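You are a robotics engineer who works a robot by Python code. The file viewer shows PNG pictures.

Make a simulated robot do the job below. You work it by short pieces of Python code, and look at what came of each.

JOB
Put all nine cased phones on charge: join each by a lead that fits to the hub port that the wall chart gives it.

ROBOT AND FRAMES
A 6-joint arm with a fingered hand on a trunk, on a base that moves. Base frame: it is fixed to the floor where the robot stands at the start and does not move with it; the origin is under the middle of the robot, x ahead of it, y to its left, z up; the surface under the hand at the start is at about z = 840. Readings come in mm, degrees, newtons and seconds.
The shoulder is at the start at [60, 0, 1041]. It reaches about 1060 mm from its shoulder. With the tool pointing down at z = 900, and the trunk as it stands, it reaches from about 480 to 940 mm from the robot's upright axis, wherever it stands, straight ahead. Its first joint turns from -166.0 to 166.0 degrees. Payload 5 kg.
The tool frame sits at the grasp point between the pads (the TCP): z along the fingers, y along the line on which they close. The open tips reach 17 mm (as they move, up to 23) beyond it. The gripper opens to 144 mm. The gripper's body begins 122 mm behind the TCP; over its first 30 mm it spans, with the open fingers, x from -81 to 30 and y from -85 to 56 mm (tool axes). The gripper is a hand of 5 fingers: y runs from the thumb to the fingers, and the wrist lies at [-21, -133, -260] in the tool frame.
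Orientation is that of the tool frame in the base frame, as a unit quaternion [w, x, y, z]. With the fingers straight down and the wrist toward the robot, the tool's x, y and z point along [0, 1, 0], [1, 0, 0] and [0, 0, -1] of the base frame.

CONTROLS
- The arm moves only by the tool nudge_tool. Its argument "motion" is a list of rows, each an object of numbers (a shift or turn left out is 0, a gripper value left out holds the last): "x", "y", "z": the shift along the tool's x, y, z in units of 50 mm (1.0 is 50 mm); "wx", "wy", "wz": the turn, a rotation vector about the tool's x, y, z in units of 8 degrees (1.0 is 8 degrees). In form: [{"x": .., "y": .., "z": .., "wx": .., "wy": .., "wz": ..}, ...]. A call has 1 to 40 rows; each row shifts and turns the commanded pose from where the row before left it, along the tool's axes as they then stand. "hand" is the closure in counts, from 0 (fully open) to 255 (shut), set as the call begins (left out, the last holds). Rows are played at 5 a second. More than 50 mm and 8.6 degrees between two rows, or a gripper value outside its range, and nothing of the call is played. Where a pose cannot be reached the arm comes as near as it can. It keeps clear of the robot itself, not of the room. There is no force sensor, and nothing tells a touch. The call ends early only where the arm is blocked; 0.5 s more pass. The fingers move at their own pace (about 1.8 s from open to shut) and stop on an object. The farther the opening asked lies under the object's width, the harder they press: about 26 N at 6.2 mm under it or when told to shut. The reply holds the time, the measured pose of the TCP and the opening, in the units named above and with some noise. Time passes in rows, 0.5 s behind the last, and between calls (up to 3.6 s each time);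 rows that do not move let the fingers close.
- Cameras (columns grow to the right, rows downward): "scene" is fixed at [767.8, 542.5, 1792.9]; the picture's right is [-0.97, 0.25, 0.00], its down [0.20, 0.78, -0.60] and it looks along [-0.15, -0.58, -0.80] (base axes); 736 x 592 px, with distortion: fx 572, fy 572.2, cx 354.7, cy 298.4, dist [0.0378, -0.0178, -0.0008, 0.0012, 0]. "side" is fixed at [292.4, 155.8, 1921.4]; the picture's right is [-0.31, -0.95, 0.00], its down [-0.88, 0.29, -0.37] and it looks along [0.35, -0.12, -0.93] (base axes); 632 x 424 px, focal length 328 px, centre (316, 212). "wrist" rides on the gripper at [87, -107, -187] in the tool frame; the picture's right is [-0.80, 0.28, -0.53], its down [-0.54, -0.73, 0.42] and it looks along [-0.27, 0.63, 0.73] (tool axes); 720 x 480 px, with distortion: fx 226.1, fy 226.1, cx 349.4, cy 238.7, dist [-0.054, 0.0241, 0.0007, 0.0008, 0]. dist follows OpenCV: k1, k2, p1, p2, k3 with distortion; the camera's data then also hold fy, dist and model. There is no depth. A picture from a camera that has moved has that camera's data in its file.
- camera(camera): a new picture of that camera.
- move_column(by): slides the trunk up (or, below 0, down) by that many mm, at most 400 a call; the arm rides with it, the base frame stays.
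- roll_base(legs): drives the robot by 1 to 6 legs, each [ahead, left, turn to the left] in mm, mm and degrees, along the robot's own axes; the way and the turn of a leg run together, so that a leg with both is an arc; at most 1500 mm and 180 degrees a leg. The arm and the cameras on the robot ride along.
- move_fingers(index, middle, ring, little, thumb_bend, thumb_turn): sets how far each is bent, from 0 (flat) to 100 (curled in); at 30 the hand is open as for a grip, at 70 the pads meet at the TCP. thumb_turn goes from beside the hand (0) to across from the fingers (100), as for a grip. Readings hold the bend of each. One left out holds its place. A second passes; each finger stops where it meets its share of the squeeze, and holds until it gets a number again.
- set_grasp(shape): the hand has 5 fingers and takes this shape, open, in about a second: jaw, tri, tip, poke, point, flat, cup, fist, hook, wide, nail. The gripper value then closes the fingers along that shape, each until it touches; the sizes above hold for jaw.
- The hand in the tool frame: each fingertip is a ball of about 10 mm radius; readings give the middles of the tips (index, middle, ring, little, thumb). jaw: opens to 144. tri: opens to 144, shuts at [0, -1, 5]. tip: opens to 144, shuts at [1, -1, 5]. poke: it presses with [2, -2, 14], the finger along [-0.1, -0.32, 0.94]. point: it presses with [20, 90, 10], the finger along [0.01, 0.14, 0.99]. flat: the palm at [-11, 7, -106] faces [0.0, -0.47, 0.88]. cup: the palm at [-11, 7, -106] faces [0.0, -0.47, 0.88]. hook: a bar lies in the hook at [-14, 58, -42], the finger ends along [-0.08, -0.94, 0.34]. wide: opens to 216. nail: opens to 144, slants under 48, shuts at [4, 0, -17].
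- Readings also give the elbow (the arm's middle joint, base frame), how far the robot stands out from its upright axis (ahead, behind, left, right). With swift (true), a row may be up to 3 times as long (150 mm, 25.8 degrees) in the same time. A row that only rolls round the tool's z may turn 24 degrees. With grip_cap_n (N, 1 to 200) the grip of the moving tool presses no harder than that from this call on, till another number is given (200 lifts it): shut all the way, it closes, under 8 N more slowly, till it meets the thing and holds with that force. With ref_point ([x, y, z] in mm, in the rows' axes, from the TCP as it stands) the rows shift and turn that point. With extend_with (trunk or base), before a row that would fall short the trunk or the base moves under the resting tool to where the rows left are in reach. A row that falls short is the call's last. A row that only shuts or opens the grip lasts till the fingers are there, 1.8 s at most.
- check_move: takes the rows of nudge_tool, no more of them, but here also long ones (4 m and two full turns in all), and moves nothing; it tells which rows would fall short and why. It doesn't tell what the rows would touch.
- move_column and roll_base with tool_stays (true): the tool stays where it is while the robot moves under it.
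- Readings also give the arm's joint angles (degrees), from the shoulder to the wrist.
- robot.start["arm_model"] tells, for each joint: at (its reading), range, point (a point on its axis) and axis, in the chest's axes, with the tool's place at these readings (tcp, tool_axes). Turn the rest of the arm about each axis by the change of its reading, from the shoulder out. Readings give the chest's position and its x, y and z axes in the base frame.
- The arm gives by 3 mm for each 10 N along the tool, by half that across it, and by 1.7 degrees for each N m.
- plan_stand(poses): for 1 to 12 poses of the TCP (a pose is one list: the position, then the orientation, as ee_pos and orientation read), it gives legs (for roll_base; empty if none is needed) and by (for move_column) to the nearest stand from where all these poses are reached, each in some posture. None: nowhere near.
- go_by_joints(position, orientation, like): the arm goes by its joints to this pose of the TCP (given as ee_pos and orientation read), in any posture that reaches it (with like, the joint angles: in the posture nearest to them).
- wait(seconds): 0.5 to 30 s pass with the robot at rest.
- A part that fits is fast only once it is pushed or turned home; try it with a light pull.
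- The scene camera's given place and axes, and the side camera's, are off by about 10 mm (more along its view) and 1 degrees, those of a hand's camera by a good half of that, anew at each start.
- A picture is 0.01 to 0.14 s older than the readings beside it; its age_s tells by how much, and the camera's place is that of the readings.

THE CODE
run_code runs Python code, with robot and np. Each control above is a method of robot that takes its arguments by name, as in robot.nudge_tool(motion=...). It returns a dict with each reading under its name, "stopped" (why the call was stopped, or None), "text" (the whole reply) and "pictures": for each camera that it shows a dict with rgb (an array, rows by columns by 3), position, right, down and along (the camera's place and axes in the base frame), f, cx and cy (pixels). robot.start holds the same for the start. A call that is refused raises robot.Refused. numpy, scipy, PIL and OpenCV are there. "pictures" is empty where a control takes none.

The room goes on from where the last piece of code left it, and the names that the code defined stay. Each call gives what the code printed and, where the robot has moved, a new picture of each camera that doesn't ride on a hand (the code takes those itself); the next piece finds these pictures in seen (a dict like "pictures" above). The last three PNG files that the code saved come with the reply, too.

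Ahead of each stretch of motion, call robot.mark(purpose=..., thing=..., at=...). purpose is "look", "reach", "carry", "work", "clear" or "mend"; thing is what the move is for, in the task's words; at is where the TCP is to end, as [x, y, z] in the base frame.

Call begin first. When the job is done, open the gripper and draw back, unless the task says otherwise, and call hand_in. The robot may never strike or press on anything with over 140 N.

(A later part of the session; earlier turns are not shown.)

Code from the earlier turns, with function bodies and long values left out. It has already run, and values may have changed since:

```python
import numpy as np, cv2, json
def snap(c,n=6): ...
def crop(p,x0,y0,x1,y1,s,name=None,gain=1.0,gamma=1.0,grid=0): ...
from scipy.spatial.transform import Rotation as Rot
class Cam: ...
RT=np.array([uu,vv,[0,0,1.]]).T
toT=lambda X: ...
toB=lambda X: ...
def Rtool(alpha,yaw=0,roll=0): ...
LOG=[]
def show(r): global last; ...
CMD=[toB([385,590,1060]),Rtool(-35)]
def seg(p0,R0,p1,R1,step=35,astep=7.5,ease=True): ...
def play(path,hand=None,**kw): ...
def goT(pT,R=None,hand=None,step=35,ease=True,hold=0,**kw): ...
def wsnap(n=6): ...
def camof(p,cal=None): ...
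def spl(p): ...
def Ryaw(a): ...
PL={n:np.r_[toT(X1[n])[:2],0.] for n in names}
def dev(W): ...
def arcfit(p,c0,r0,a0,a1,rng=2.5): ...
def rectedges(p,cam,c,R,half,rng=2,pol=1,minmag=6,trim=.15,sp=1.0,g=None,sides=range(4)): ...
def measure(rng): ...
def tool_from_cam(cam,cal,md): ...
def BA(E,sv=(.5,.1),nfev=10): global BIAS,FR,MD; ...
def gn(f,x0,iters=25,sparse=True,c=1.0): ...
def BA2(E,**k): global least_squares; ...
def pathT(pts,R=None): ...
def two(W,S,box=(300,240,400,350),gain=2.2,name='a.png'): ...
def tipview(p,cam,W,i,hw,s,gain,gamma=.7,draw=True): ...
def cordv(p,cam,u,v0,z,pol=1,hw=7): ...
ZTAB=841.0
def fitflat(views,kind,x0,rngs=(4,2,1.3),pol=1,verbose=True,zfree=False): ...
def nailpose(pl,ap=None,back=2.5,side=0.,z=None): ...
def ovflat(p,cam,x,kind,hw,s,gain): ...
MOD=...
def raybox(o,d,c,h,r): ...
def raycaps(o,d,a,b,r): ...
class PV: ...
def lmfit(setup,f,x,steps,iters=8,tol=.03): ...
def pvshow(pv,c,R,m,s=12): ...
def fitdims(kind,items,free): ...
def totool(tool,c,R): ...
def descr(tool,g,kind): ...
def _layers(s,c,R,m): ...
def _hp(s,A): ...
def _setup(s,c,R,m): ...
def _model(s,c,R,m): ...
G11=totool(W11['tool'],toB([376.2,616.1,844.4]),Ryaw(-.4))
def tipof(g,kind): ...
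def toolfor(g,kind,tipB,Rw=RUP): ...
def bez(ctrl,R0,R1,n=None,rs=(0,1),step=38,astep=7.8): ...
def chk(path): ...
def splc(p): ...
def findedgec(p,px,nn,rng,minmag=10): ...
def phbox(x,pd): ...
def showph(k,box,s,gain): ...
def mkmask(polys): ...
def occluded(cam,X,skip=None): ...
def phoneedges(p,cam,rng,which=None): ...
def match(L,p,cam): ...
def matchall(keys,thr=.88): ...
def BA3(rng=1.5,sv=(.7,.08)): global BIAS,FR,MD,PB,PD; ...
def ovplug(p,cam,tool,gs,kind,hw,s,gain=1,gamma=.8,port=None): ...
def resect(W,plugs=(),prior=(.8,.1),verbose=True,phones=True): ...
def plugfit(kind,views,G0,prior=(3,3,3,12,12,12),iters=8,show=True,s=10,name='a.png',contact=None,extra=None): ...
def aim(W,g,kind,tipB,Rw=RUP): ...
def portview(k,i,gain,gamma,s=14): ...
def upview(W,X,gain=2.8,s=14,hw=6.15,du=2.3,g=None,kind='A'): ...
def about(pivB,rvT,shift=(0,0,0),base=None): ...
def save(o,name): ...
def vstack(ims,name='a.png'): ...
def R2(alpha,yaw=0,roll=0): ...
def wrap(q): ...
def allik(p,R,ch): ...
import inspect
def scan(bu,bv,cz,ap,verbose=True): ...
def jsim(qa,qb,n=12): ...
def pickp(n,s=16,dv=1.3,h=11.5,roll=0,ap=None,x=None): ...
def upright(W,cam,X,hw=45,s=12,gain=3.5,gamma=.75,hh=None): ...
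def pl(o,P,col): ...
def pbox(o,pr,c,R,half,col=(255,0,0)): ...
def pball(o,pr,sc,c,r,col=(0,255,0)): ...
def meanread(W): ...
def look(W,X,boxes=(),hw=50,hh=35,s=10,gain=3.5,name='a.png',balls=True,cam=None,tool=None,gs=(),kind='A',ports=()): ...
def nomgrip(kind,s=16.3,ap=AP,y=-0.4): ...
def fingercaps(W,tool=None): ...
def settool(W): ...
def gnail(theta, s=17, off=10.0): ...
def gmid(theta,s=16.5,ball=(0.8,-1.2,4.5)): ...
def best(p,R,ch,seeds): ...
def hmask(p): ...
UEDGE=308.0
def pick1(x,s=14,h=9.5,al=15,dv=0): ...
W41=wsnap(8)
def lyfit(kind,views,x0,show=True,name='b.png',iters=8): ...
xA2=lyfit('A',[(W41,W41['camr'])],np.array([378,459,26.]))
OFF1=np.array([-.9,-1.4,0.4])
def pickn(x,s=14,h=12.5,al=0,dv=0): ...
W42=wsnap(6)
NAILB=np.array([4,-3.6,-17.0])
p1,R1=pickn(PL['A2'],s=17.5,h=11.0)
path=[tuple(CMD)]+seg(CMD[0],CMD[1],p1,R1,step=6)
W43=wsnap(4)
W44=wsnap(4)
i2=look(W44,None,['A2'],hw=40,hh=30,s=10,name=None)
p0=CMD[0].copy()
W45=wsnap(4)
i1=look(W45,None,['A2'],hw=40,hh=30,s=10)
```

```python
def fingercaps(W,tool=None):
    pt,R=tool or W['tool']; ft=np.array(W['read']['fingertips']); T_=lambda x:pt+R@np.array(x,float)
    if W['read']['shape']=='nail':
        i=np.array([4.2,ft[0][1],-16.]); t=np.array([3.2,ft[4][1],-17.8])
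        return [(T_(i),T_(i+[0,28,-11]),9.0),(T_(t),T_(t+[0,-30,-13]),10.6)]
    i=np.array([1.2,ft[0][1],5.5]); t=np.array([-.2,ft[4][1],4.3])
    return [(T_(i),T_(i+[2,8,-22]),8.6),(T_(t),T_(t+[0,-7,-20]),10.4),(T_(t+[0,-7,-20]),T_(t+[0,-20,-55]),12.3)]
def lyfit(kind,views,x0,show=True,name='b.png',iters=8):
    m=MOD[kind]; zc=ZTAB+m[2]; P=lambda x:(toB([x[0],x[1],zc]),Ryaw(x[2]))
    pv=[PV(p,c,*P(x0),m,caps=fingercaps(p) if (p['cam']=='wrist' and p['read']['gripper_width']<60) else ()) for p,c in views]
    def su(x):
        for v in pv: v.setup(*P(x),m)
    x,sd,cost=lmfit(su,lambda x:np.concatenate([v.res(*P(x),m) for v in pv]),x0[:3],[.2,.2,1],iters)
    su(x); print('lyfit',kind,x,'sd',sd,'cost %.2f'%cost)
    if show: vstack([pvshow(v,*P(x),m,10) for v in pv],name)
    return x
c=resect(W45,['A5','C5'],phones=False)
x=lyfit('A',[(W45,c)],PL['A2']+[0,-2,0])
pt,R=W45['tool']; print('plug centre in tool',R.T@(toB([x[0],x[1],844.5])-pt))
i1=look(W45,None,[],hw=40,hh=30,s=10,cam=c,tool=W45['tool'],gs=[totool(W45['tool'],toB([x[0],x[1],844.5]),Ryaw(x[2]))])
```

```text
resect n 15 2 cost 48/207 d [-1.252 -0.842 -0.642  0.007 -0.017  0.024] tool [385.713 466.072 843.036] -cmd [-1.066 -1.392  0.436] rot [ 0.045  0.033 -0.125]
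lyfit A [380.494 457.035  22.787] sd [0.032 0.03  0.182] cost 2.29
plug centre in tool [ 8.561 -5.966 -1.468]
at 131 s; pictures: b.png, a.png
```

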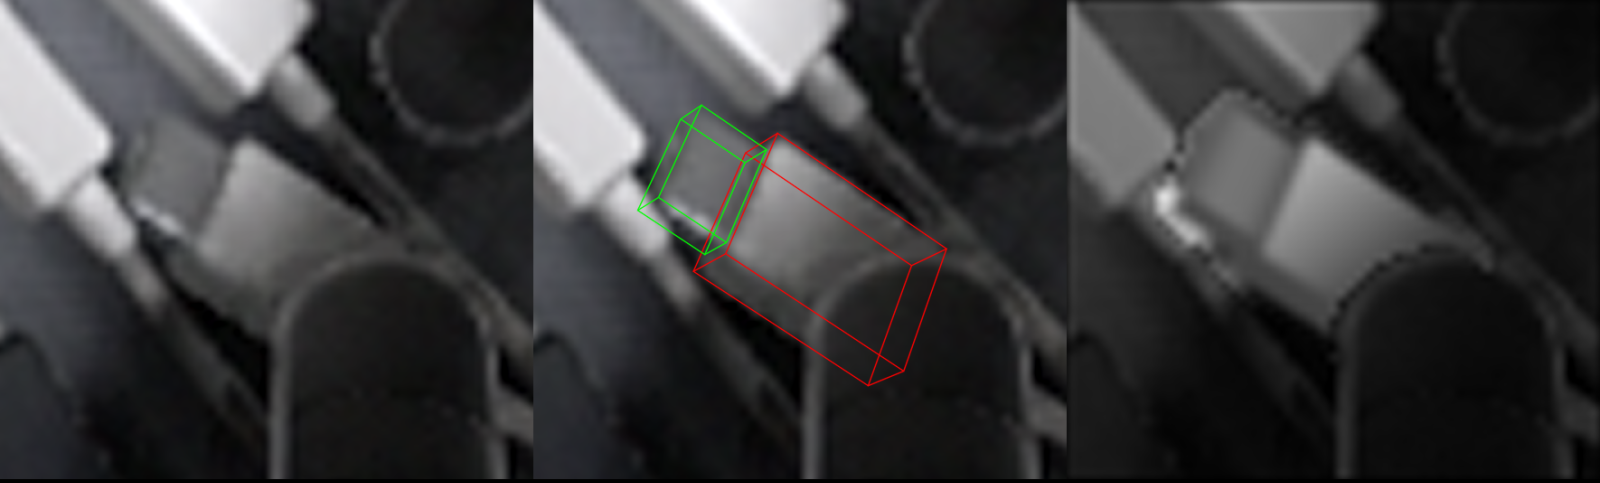

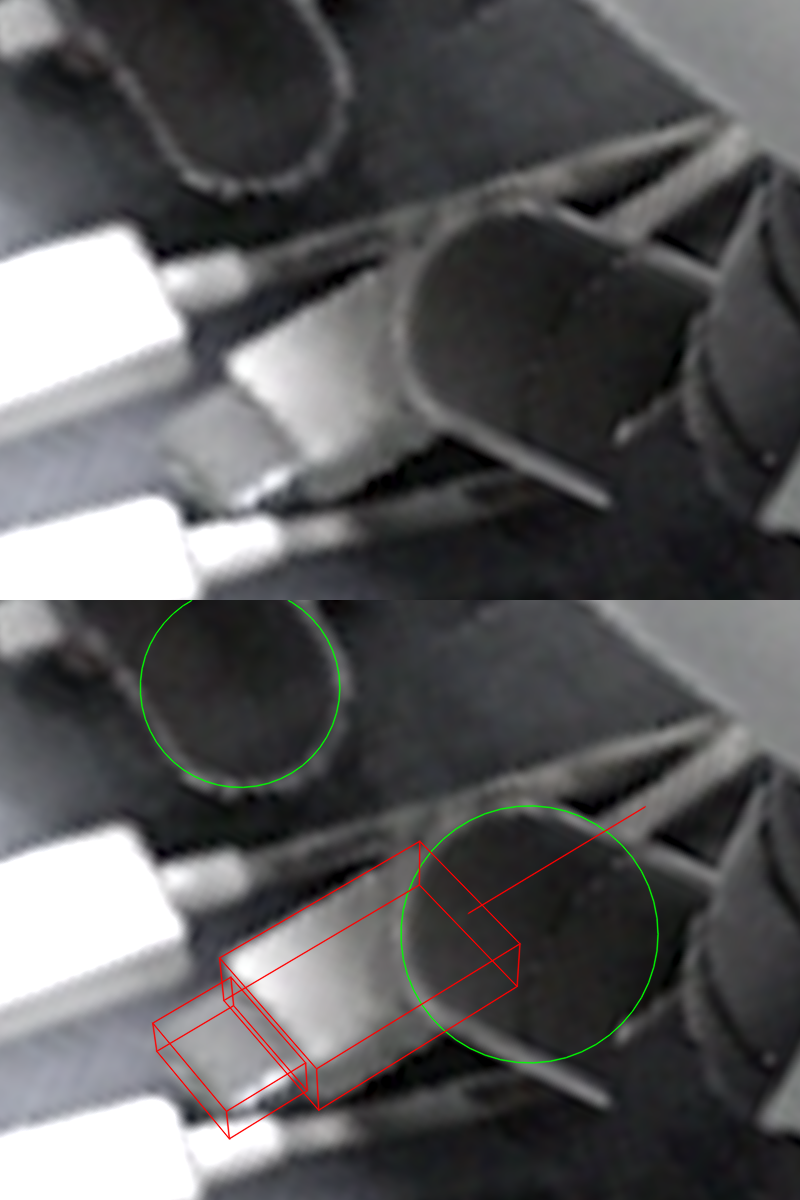

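```python
PL['A2']=x.copy(); NAILB=np.array([3.6,-0.5,-17.0])
p1,R1=pickn(PL['A2'],s=17.5,h=11.0)
pm=p1.copy(); pm[2]=CMD[0][2]
r=play([(pm,R1)]+seg(pm,R1,p1,R1,step=6))
W46=wsnap(4); i1=look(W46,None,['A2'],hw=40,hh=30,s=10,name=None)
r=play([tuple(CMD)]*2,hand=255,grip_cap_n=5)
W47=wsnap(4); i2=look(W47,None,['A2'],hw=40,hh=30,s=10,name=None); save(np.hstack([i1,i2]),'a.png')
```

```text
t 132.1 T [390.684 461.747 836.2  ] alpha -0.4 y [-0.389  0.921  0.006] w 18.8 stop None q [19.0, 29.1, 0.0, 112.0, -116.1, -65.7, 66.5] chest [50.2, 203.5, 1100.5]
   n 3 cmd [389.59  462.421 834.6  ] meas-cmd [ 1.094 -0.674  1.6  ] rot [0.197 0.363 0.117] tips [4.4, 18.5, -15.7] [2.2, -21.0, -17.7]
t 133.1 T [390.931 461.55  835.8  ] alpha -0.3 y [-0.389  0.921  0.004] w 12.8 stop None q [19.0, 29.1, 0.0, 112.0, -116.1, -65.6, 66.4] chest [50.3, 203.5, 1100.4]
   n 2 cmd [389.59  462.421 834.6  ] meas-cmd [ 1.341 -0.871  1.2  ] rot [0.096 0.31  0.117] tips [4.3, 15.4, -17.2] [2.9, -17.1, -18.0]
at 133 s; pictures: scene, side, a.png
```

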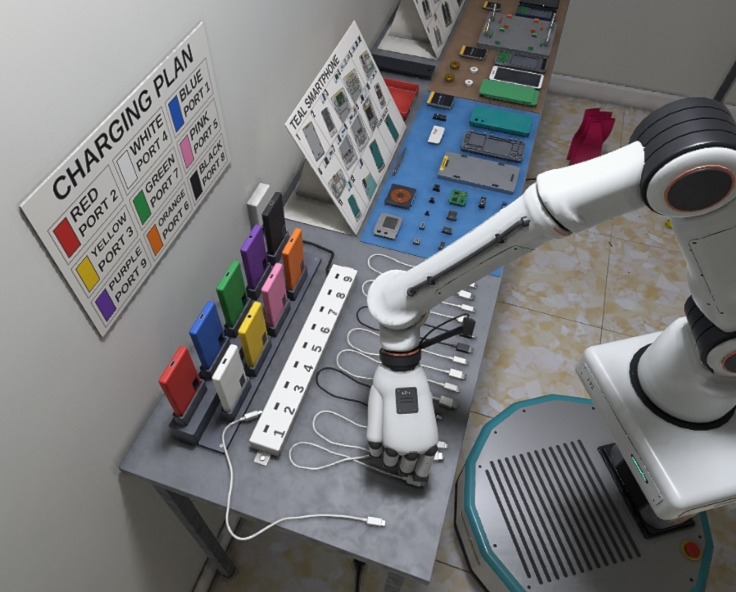

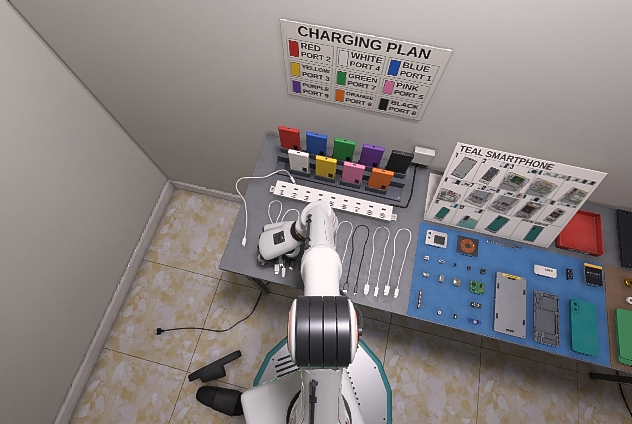

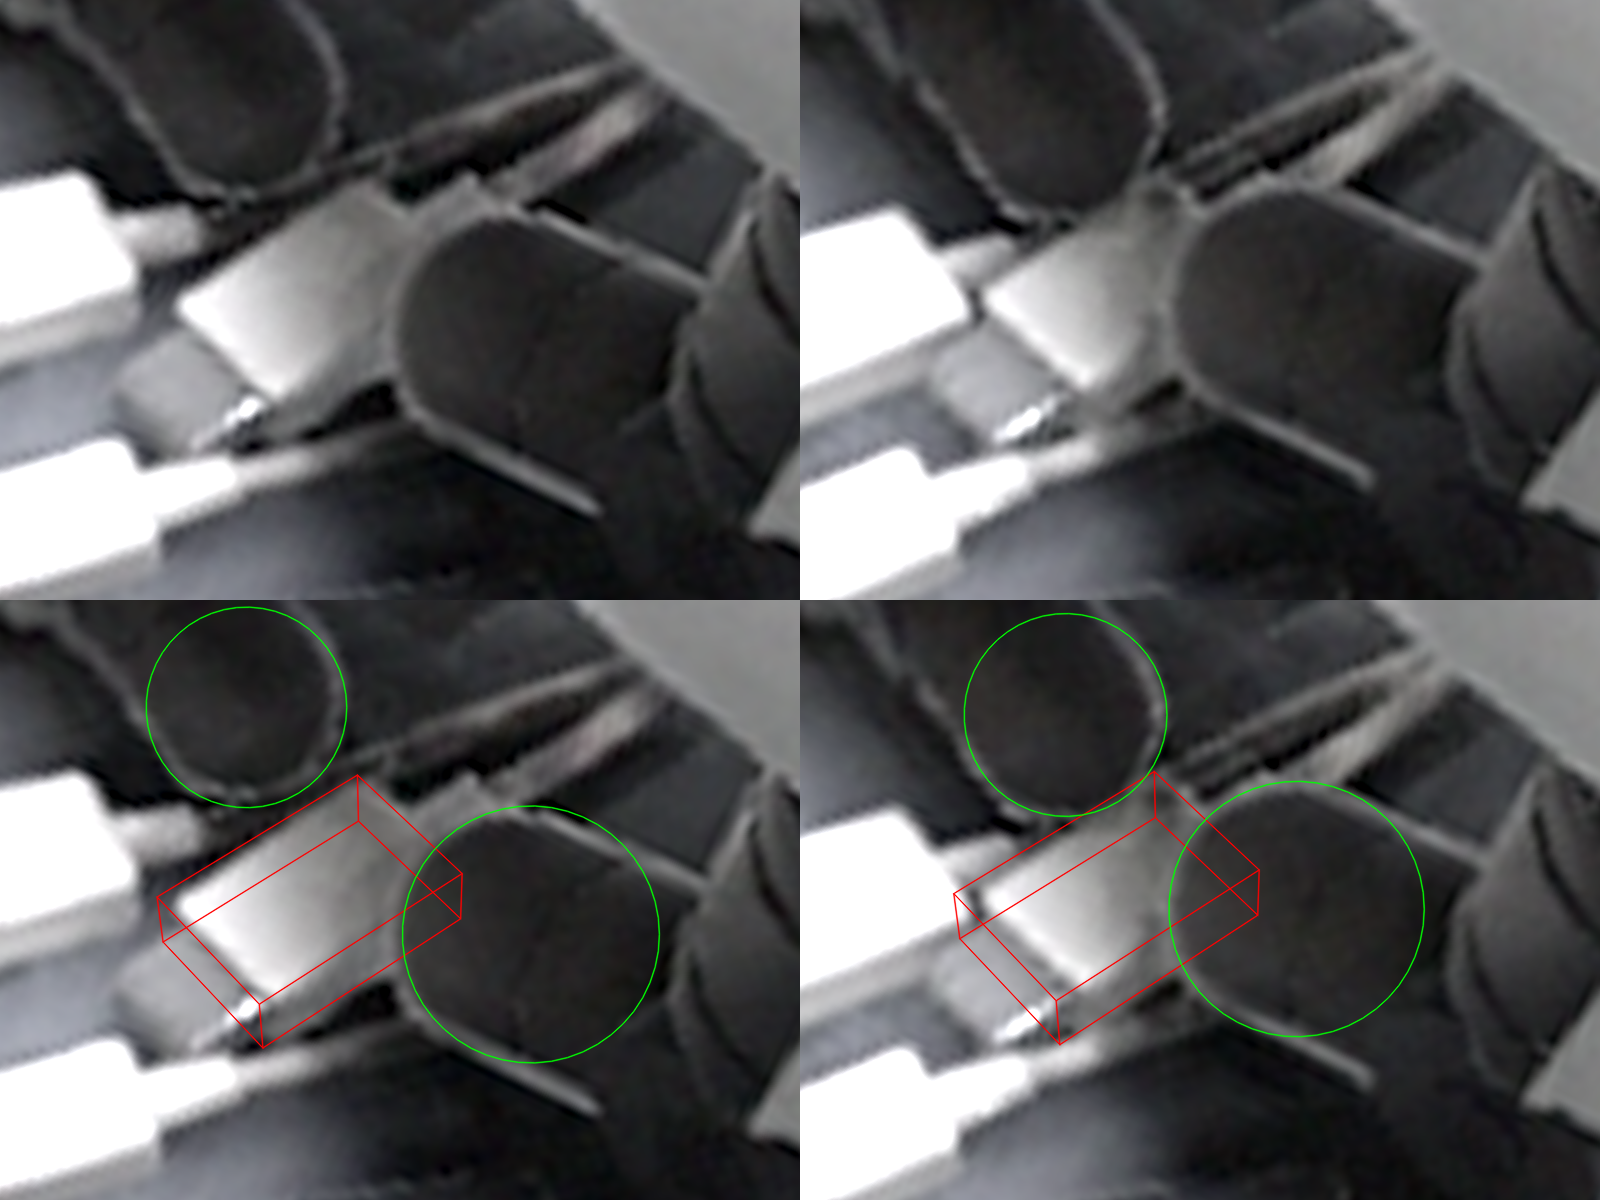

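```python
p0=CMD[0].copy(); R=CMD[1].copy()
r=play([(p0+[0,0,d],R) for d in (4,11,19)])
W48=wsnap(3); i1=look(W48,None,[],hw=50,hh=40,s=9,balls=False)
```

```text
t 134.2 T [388.635 461.97  852.8  ] alpha -0.1 y [-0.391  0.92  -0.   ] w 10.9 stop None q [19.0, 27.0, 0.0, 112.2, -116.6, -67.2, 68.7] chest [50.4, 203.4, 1100.4]
   n 3 cmd [389.59  462.421 853.6  ] meas-cmd [-0.955 -0.451 -0.8  ] rot [-0.054  0.101  0.231] tips [4.2, 15.3, -16.8] [2.9, -17.1, -18.0]
at 134 s; pictures: scene, side, a.png
```

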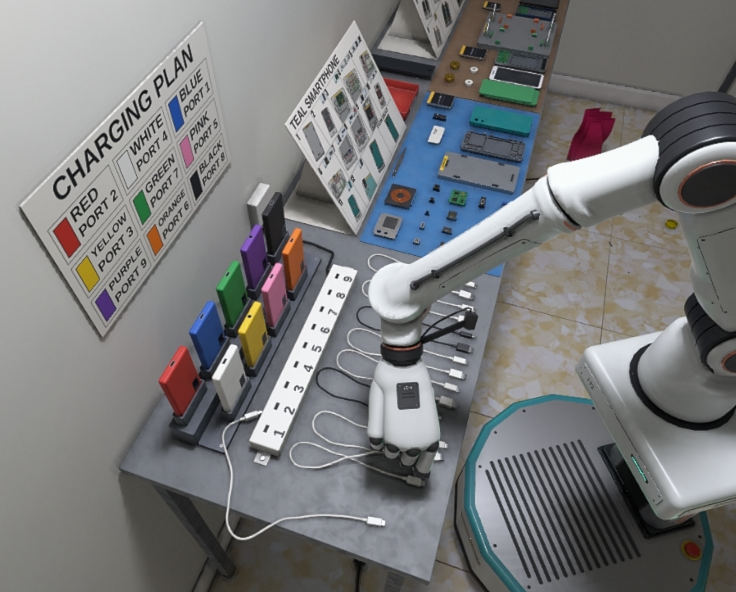

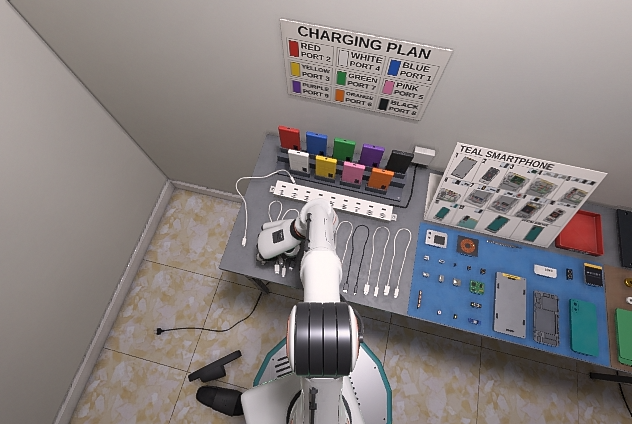

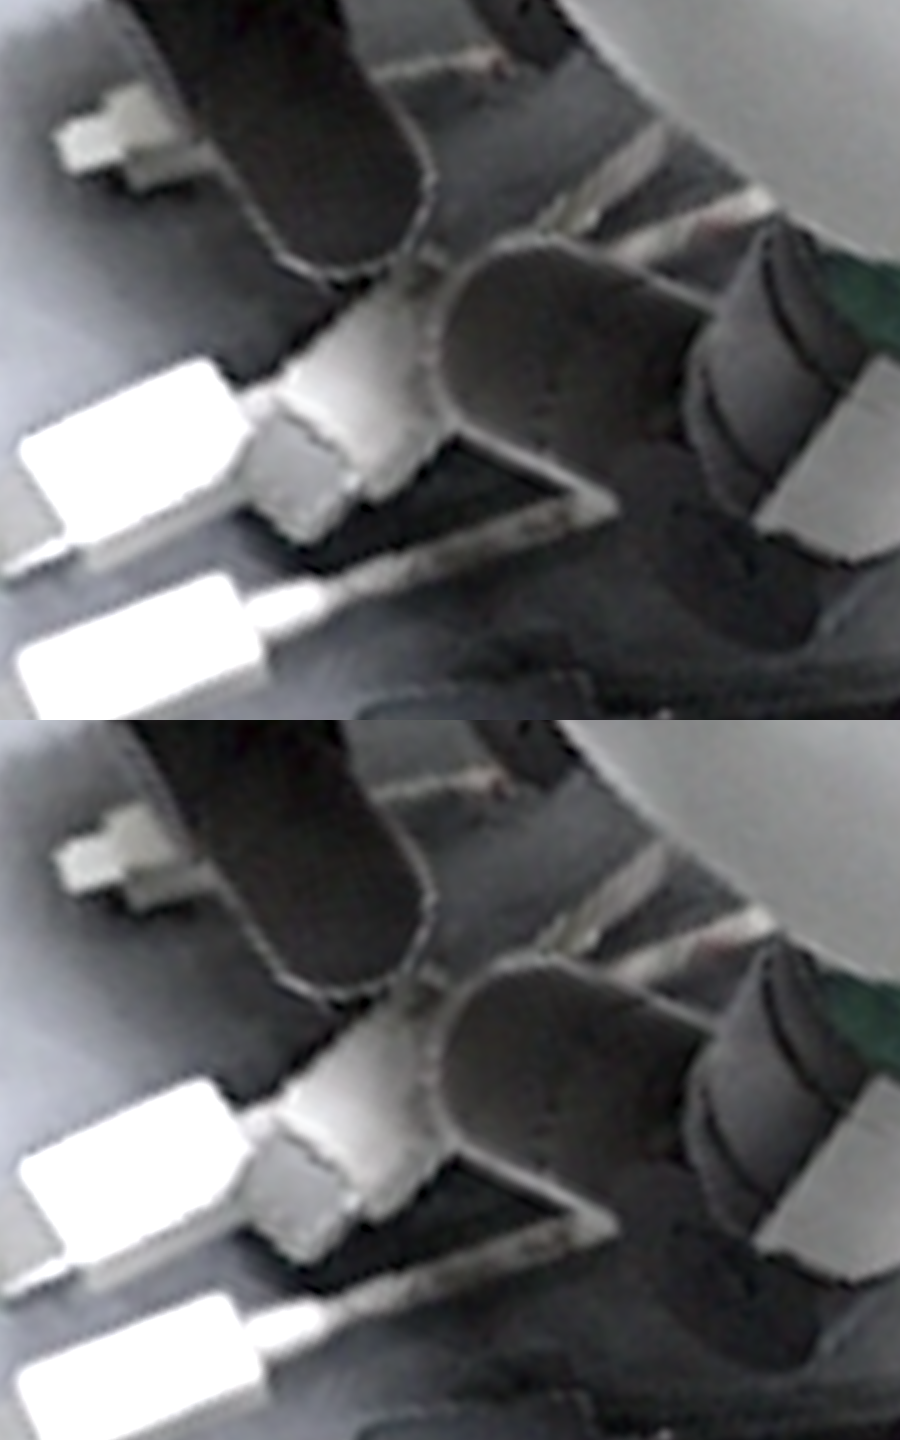

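```python
W49=wsnap(4); S49=snap('scene',4)
c=resect(W48,['A5','C5'],phones=False); c=resect(W49,['A5','C5'],phones=False)
def gpitch(g,deg,piv):
    Q=Rot.from_rotvec(g[1][:,1]*np.radians(deg)).as_matrix(); return piv+Q@(g[0]-piv),Q@g[1]
g0=(np.array([8.5,-.7,-8.5]),np.array([[-1.,0,0],[0,1,0],[0,0,-1]]))
g1=gpitch(g0,-20,np.array([4,0,-7.])); print(tipof(g1,'A'))
G48=plugfit('A',[(W48,W48['camr'],W48['tool'],W48)],g1,prior=(3,1,3,8,20,5),name='a.png'); descr(W48['tool'],G48,'A')
G49=plugfit('A',[(W49,W49['camr'],W49['tool'],W49)],G48,prior=(3,1,3,8,20,5),name='b.png'); descr(W49['tool'],G49,'A')
```

```text
resect n 16 2 cost 45/204 d [-1.692 -0.126 -0.265  0.047  0.062  0.047] tool [388.14  461.211 853.556] -cmd [-1.45  -1.21  -0.044] rot [-0.049  0.121  0.075]
resect n 16 2 cost 47/205 d [-1.676 -0.144 -0.27   0.044  0.06   0.049] tool [388.139 461.212 853.568] -cmd [-1.451 -1.209 -0.032] rot [-0.052  0.122  0.073]
[28.381 -0.7    0.278]
plugfit d [-0.496 -0.573 -2.047  2.625  4.709  4.211] cost 2.33 c [ 8.507 -1.273 -4.777] tip [28.602 -2.844  0.75 ] balls [ 8.567 16.406  9.756] [  7.698 -15.955  11.956]
   centre [380.806 456.737 858.353] tip [362.889 447.477 852.871] axis [85.7 44.3 26.2] wide [-46.4  88.5   2.2]
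plugfit d [-0.035  0.624 -1.436  2.131  5.385  2.272] cost 2.25 c [ 8.218 -0.593 -3.397] tip [28.645 -3.1    0.245] balls [ 8.169 15.87  11.392] [  5.762 -16.325  14.639]
   centre [380.804 457.476 856.984] tip [362.948 447.227 853.389] axis [85.4 49.  17.2] wide [-50.5  86.2   4.9]
at 134 s; pictures: a.png, b.png
```

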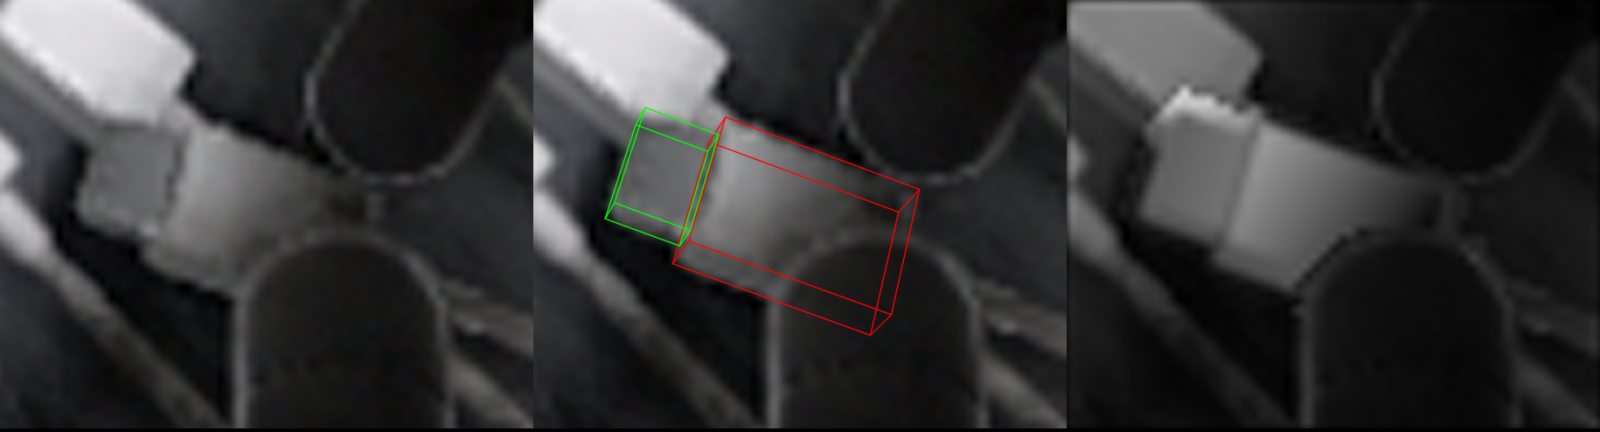

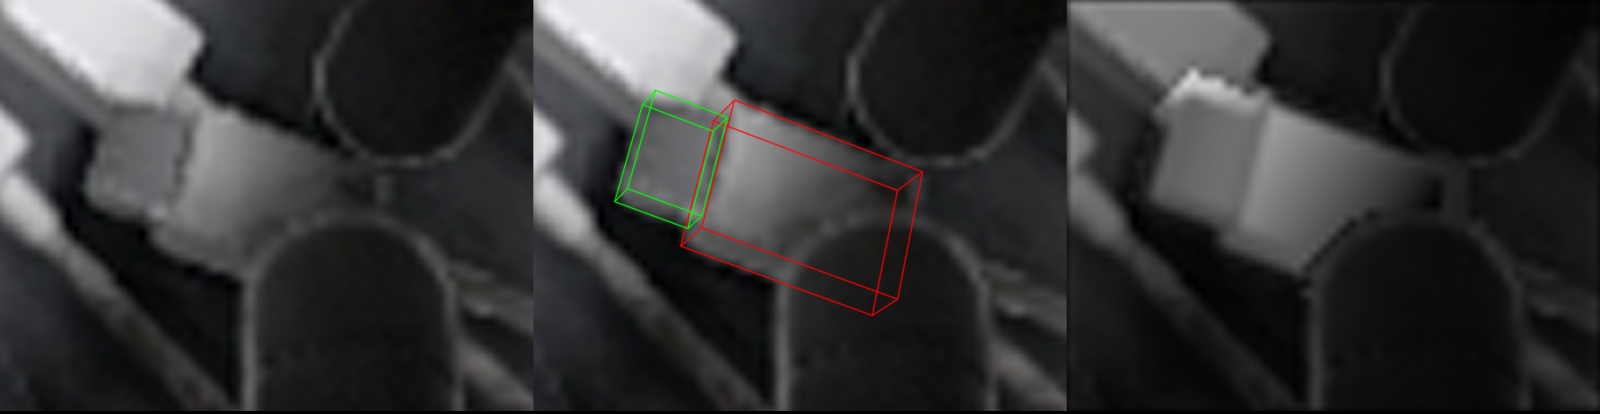

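```python
pE,RE=pickn([UEDGE-8-12,545,0],s=17.5,h=10.5)
robot.mark(purpose='mend',thing='hub plug of lead 2',at=pE.round().tolist())
p0=CMD[0].copy()
path=bez([p0,p0+toB([0,15,30]),pE+toB([45,8,45]),pE+toB([0,0,22]),pE],CMD[1],RE,n=10,step=25); chk(path)
r=play(path)
W50=wsnap(3); i1=look(W50,None,[],hw=50,hh=40,s=8,balls=False,name=None)[:640]
save(np.hstack([i1]),'a.png'); save(W50['rgb'],'w.png')
```

```text
rows 10 max joint step 4 smin 0.24 [   4.   16.  113. -116.  -66.   64.] [ 18.  26. 133. -97. -39.  74.] cam z min 1021
t 136.5 T [297.265 547.1   833.8  ] alpha -0.2 y [-0.002  1.    -0.001] w 10.9 stop None q [4.3, 17.1, 0.0, 132.2, -97.2, -39.1, 64.6] chest [50.0, 201.9, 1100.2]
   n 10 cmd [298.  546.9 834.1] meas-cmd [-0.735  0.2   -0.3  ] rot [-0.065  0.22   0.116] tips [4.2, 15.3, -16.8] [2.9, -17.1, -18.0]
at 137 s; pictures: scene, side, a.png, w.png
```

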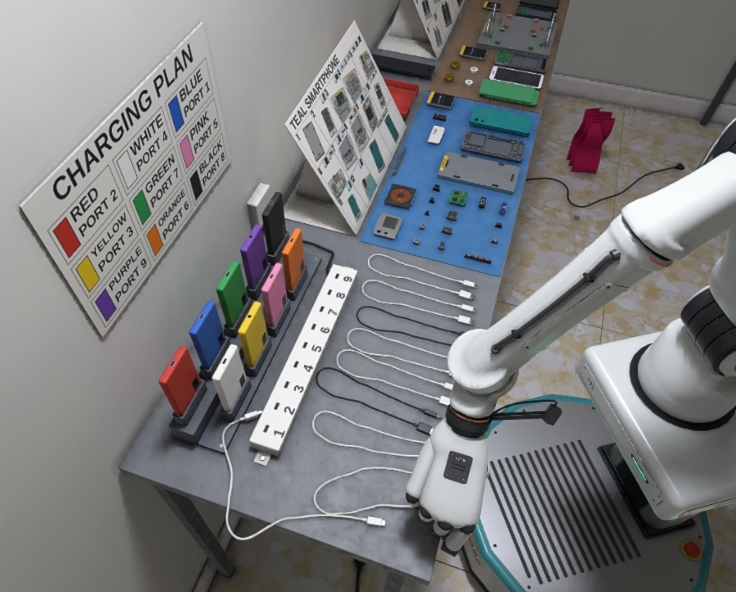

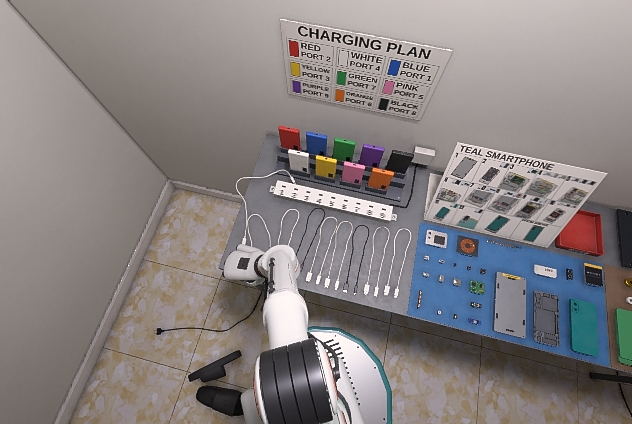

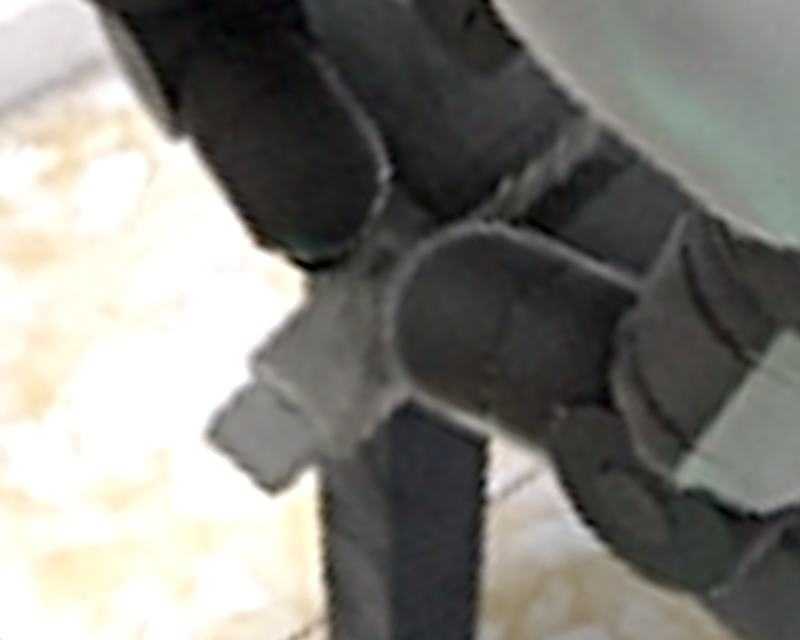

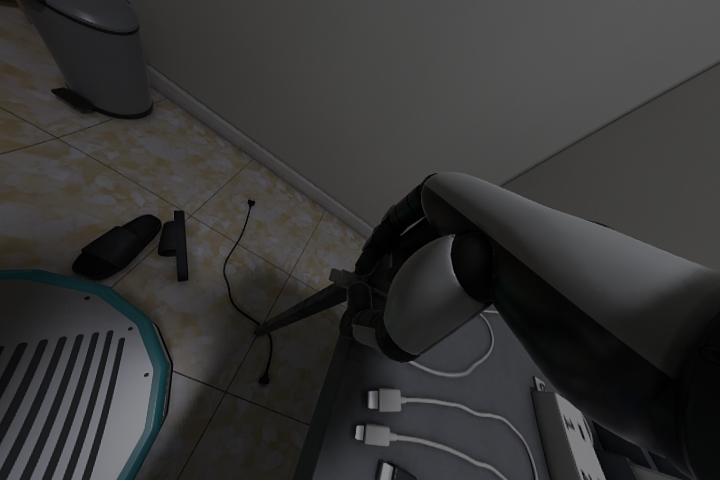

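```python
r=play([tuple(CMD)]*2,hand=208)
W51=wsnap(5); i1=look(W51,None,[],hw=55,hh=50,s=8,balls=False,name=None)[:800]
save(np.hstack([i1]),'a.png'); print(last['t'])
```

```text
t 139.2 T [297.295 547.238 834.2  ] alpha -0.2 y [-0.005  1.    -0.001] w 27.9 stop None q [4.3, 17.1, 0.0, 132.2, -97.2, -39.1, 64.6] chest [50.0, 201.9, 1100.2]
   n 2 cmd [298.  546.9 834.1] meas-cmd [-0.705  0.338  0.1  ] rot [-0.065  0.22   0.258] tips [2.5, 24.0, -16.2] [2.7, -24.9, -18.4]
139.2
at 139 s; pictures: scene, side, a.png
```

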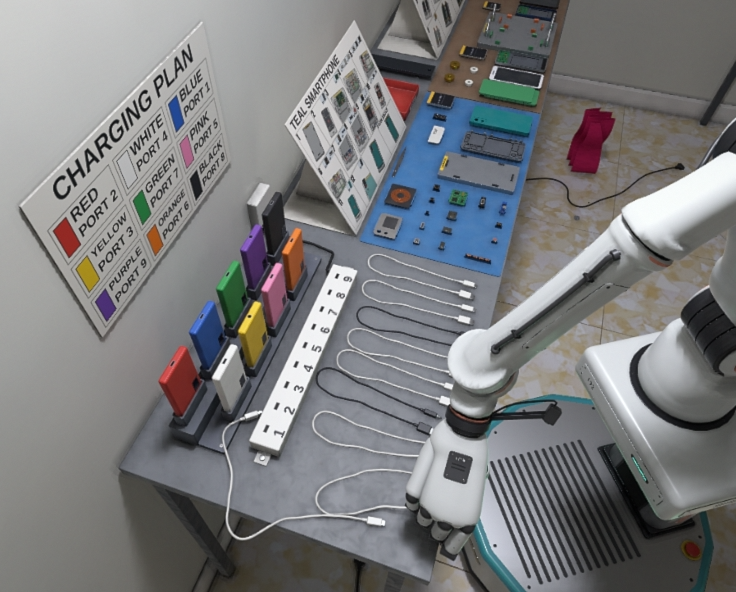

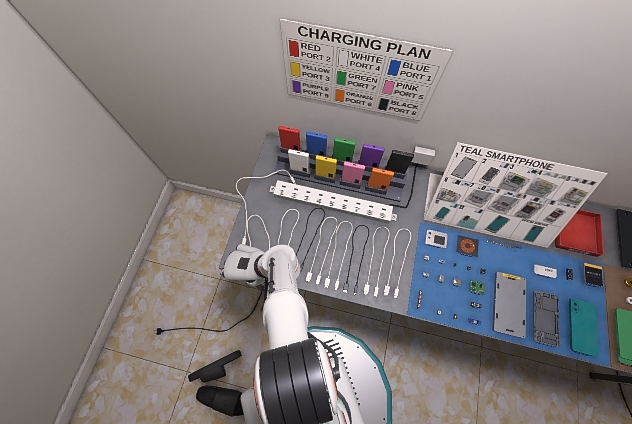

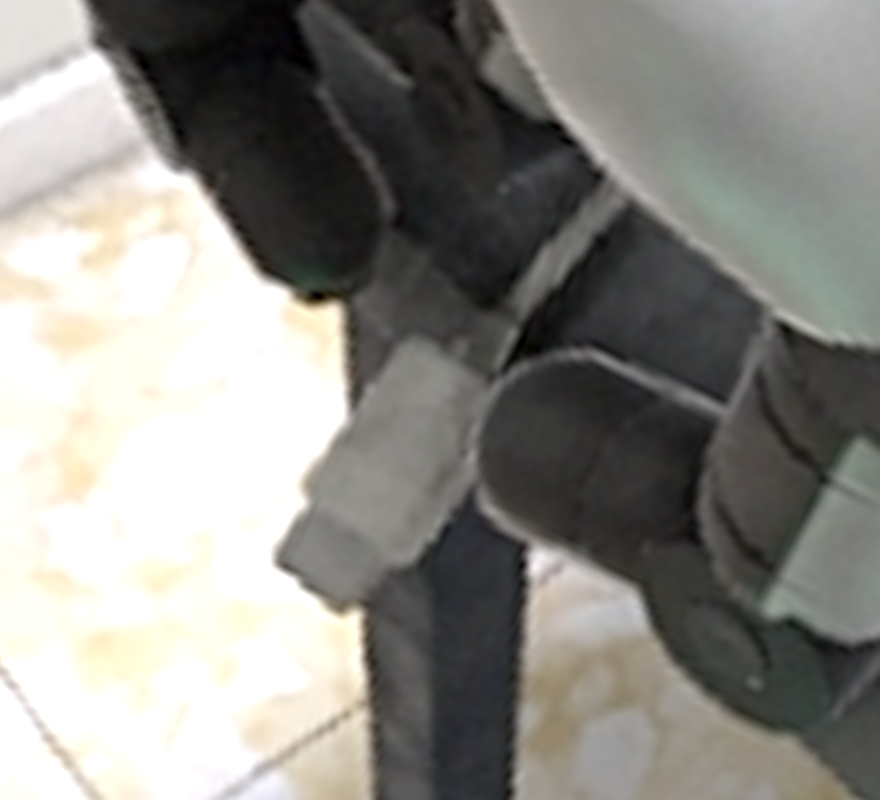

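```python
robot.mark(purpose='reach',thing='hub plug of lead 2',at=toB([296,545,840]).round().tolist())
p0=CMD[0].copy(); pU=toB([303,546,880]); RU=Rtool(-20)
path=bez([p0,p0+[0,0,25],pU],CMD[1],RU,rs=(.25,1)); chk(path)
r=play(path)
r=show(robot.set_grasp(shape='tip')); LOG[-1]['cmd']=(CMD[0].copy(),CMD[1].copy())
W52=wsnap(8); S52=snap('scene',8)
X=toB([293,545,832]); i1=look(W52,X,[],hw=40,hh=40,s=9,balls=False,name=None)[:,:720]
uv=camof(S52).proj(X); x0,y0=int(uv[0])-30,int(uv[1])-30
save(np.hstack([i1,crop(S52,x0,y0,x0+60,y0+60,12)]),'a.png'); save(W52['rgb'],'w.png')
```

```text
rows 5 max joint step 11 smin 0.24 [   4.   16.  117. -109.  -65.   66.] [ 10.  23. 133. -98. -39.  99.] cam z min 1030
t 140.7 T [303.182 545.686 881.8  ] alpha -19.9 y [-0.005  1.    -0.006] w 27.9 stop None q [9.6, 23.5, 0.0, 117.0, -109.3, -64.8, 99.7] chest [50.2, 201.8, 1100.2]
   n 5 cmd [303. 546. 880.] meas-cmd [ 0.182 -0.314  1.8  ] rot [-0.32  -0.051  0.271] tips [2.5, 24.0, -16.2] [2.7, -24.9, -18.4]
t 141.6 T [303.073 545.853 881.7  ] alpha -19.9 y [-0.005  1.    -0.006] w 131.2 stop None q [9.6, 23.4, 0.0, 117.1, -109.3, -64.6, 99.6] chest [50.2, 201.8, 1100.2]
at 145 s; pictures: scene, side, a.png, w.png
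```

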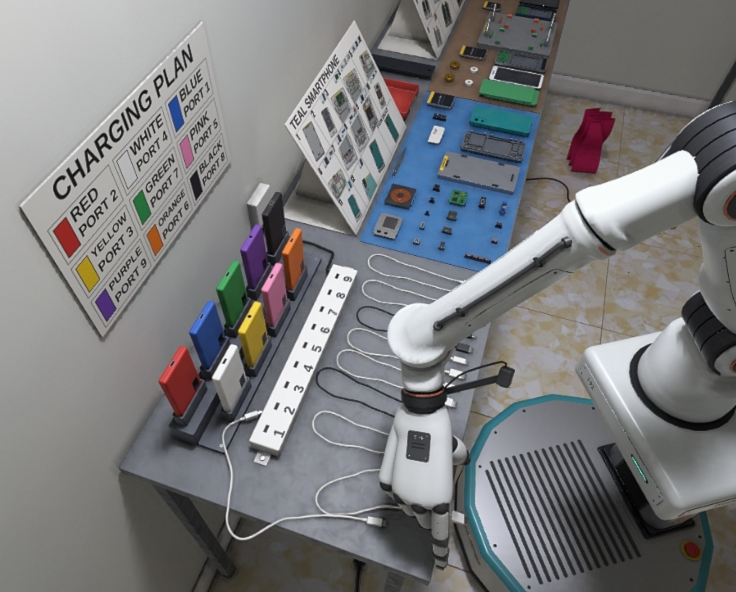

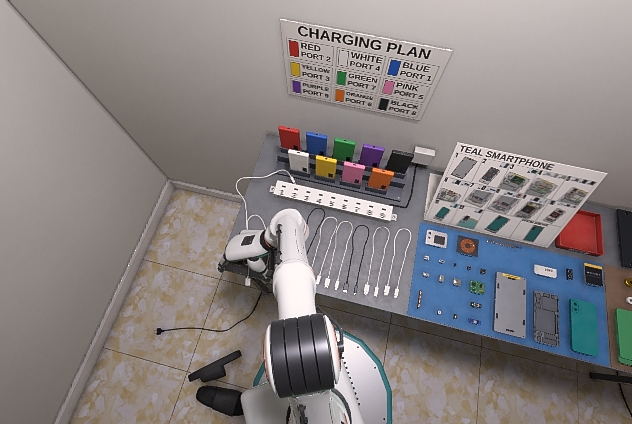

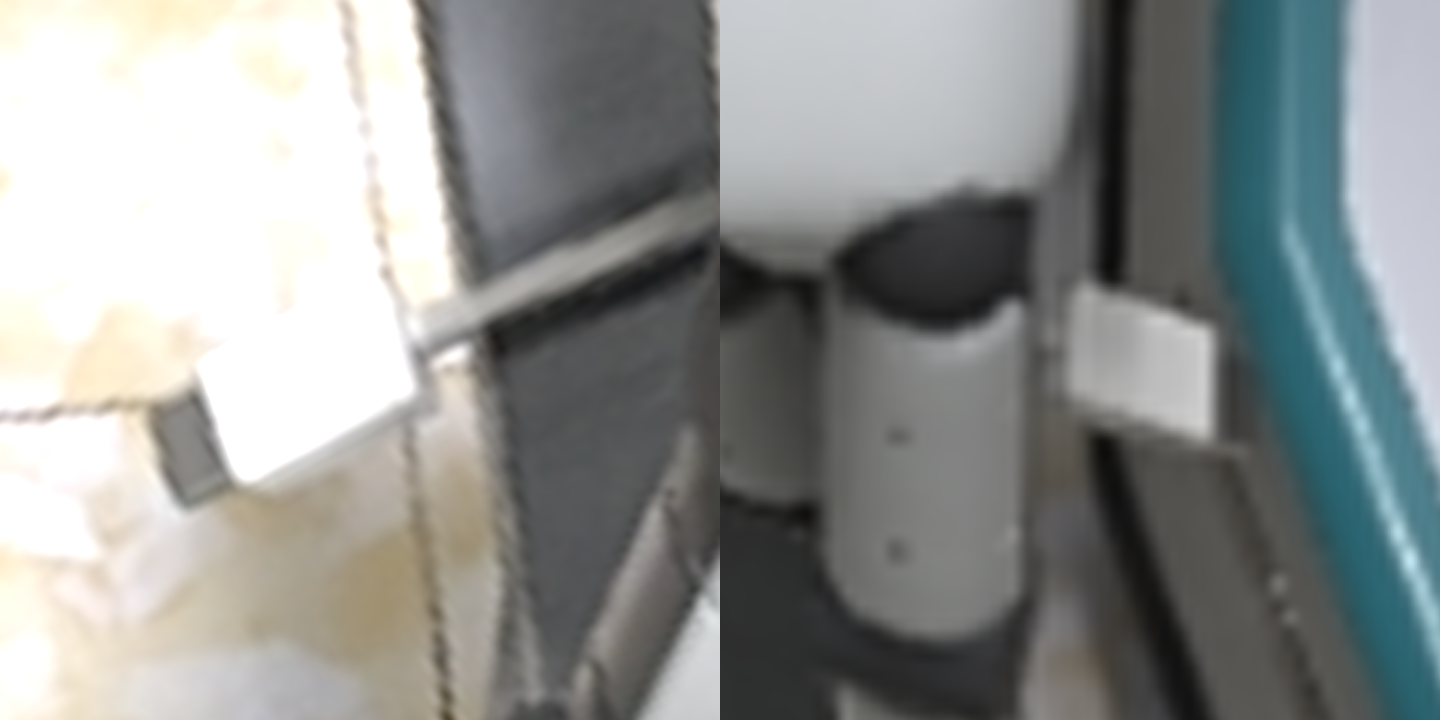

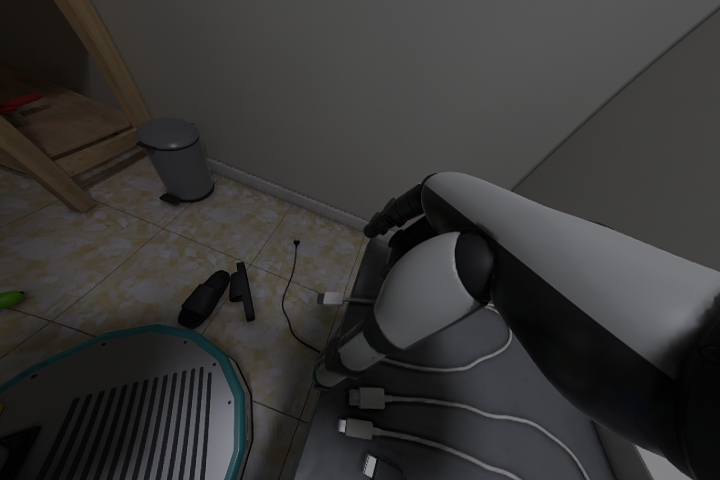

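```python
IDT=(np.zeros(3),np.eye(3))
def cmdcam(W,off=None):
    """camera from the commanded pose plus the known offset (free air)"""
    settool(W); pt,R=W['tool']; cm=W['read']['cmd']; p2=cm[0]+toB(OFF1 if off is None else off); 
    d=np.r_[p2-pt]; return d
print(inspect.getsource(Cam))
for W in (W51,W52):
    settool(W); print('reading-cmd',toT(W['tool'][0]-W['read']['cmd'][0])); resect(W,[],phones=False); print([a[3] for a in W['O']])
def hang(u,v,z,psi,yaw=0,roll=0):
    return toB([u,v,z]),Ryaw(yaw)@Rot.from_euler('y',-psi,degrees=True).as_matrix()@Rot.from_euler('x',roll,degrees=True).as_matrix()
def eul(R):
    a=Rot.from_matrix(RT.T@R).as_euler('ZYX',degrees=True); return np.array([-a[1],a[0],a[2]])
def wfit(kind,views,G0,prior=(4,4,4,10,15,10),iters=10,show=True,name='a.png',s=9):
    m=MOD[kind]; c0,R0=G0
    G=lambda x:(c0+R0@x[:3],R0@Rot.from_rotvec(np.radians(x[3:])).as_matrix())
    pv=[PV(p,c,*G0,m,caps=fingercaps(p) if (p['cam']=='wrist' and p['read']['gripper_width']<60) else ()) for p,c in views]
    def su(x):
        for v in pv: v.setup(*G(x),m)
    x,sd,cost=lmfit(su,lambda x:np.concatenate([v.res(*G(x),m) for v in pv]+[x/np.array(prior)*1.5]),np.zeros(6),[.2,.2,.2,1,1,1],iters)
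    g=G(x); su(x); print('wfit',kind,'c',toT(g[0]),'psi,yaw,roll',eul(g[1]),'cost %.2f'%cost,'sd',sd)
    if show: vstack([pvshow(v,*g,m,s) for v in pv],name)
    return g
GH=wfit('A',[(W52,W52['camr']),(S52,camof(S52)),(W51,W51['camr'])],hang(288,545,830,40))
```

```text
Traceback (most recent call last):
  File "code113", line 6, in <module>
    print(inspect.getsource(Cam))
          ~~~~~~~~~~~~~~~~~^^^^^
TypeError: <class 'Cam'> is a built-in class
at 145 s; pictures: none, as the robot has not moved
```

```python
for W in (W51,W52):
    settool(W); print('reading-cmd',toT(W['tool'][0]-W['read']['cmd'][0])); resect(W,[],phones=False); print([a[3] for a in W['O']])
def hang(u,v,z,psi,yaw=0,roll=0):
    return toB([u,v,z]),Ryaw(yaw)@Rot.from_euler('y',-psi,degrees=True).as_matrix()@Rot.from_euler('x',roll,degrees=True).as_matrix()
def eul(R):
    a=Rot.from_matrix(RT.T@R).as_euler('ZYX',degrees=True); return np.array([-a[1],a[0],a[2]])
def wfit(kind,views,G0,prior=(4,4,4,10,15,10),iters=10,show=True,name='a.png',s=9):
    m=MOD[kind]; c0,R0=G0
    G=lambda x:(c0+R0@x[:3],R0@Rot.from_rotvec(np.radians(x[3:])).as_matrix())
    pv=[PV(p,c,*G0,m,caps=fingercaps(p) if (p['cam']=='wrist' and p['read']['gripper_width']<60) else ()) for p,c in views]
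    def su(x):
        for v in pv: v.setup(*G(x),m)
    x,sd,cost=lmfit(su,lambda x:np.concatenate([v.res(*G(x),m) for v in pv]+[x/np.array(prior)*1.5]),np.zeros(6),[.2,.2,.2,1,1,1],iters)
    g=G(x); su(x); print('wfit',kind,'c',toT(g[0]),'psi,yaw,roll',eul(g[1]),'cost %.2f'%cost,'sd',sd)
    if show: vstack([pvshow(v,*g,m,s) for v in pv],name)
    return g
GH=wfit('A',[(W52,W52['camr']),(S52,camof(S52)),(W51,W51['camr'])],hang(288,545,830,40))
```

```text
reading-cmd [-0.583 -1.322  0.149]
resect n 19 0 cost 4/44 d [ 0.015 -0.028 -0.395 -0.004 -0.022  0.059] tool [297.213 545.298 834.477] -cmd [-0.787 -1.602  0.377] rot [-0.11   0.216  0.157]
['f0_0', 'f0_1', 'f1_0', 'f1_1', 'f2_0', 'f2_1', 'f2_2', 'f2_3', 'f3_0', 'f3_1', 'f3_2', 'f3_3', 'f4_0', 'f4_1', 'f4_2', 'f5_0', 'f5_1', 'f5_2', 'f5_3']
reading-cmd [-1.826 -1.751 -0.425]
resect n 18 0 cost 6/42 d [ 0.193 -0.128 -0.033  0.021  0.131  0.075] tool [301.706 544.574 879.867] -cmd [-1.294 -1.426 -0.133] rot [-0.289 -0.08   0.192]
['f1_0', 'f1_1', 'f2_0', 'f2_1', 'f2_2', 'f2_3', 'f3_0', 'f3_1', 'f3_2', 'f3_3', 'f4_0', 'f4_1', 'f4_2', 'f4_3', 'f5_0', 'f5_1', 'f5_2', 'f5_3']
wfit A c [288.286 543.206 833.033] psi,yaw,roll [32.176  8.45   6.477] cost 2.25 sd [0.026 0.019 0.026 0.223 0.185 0.113]
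at 145 s; pictures: a.png
```

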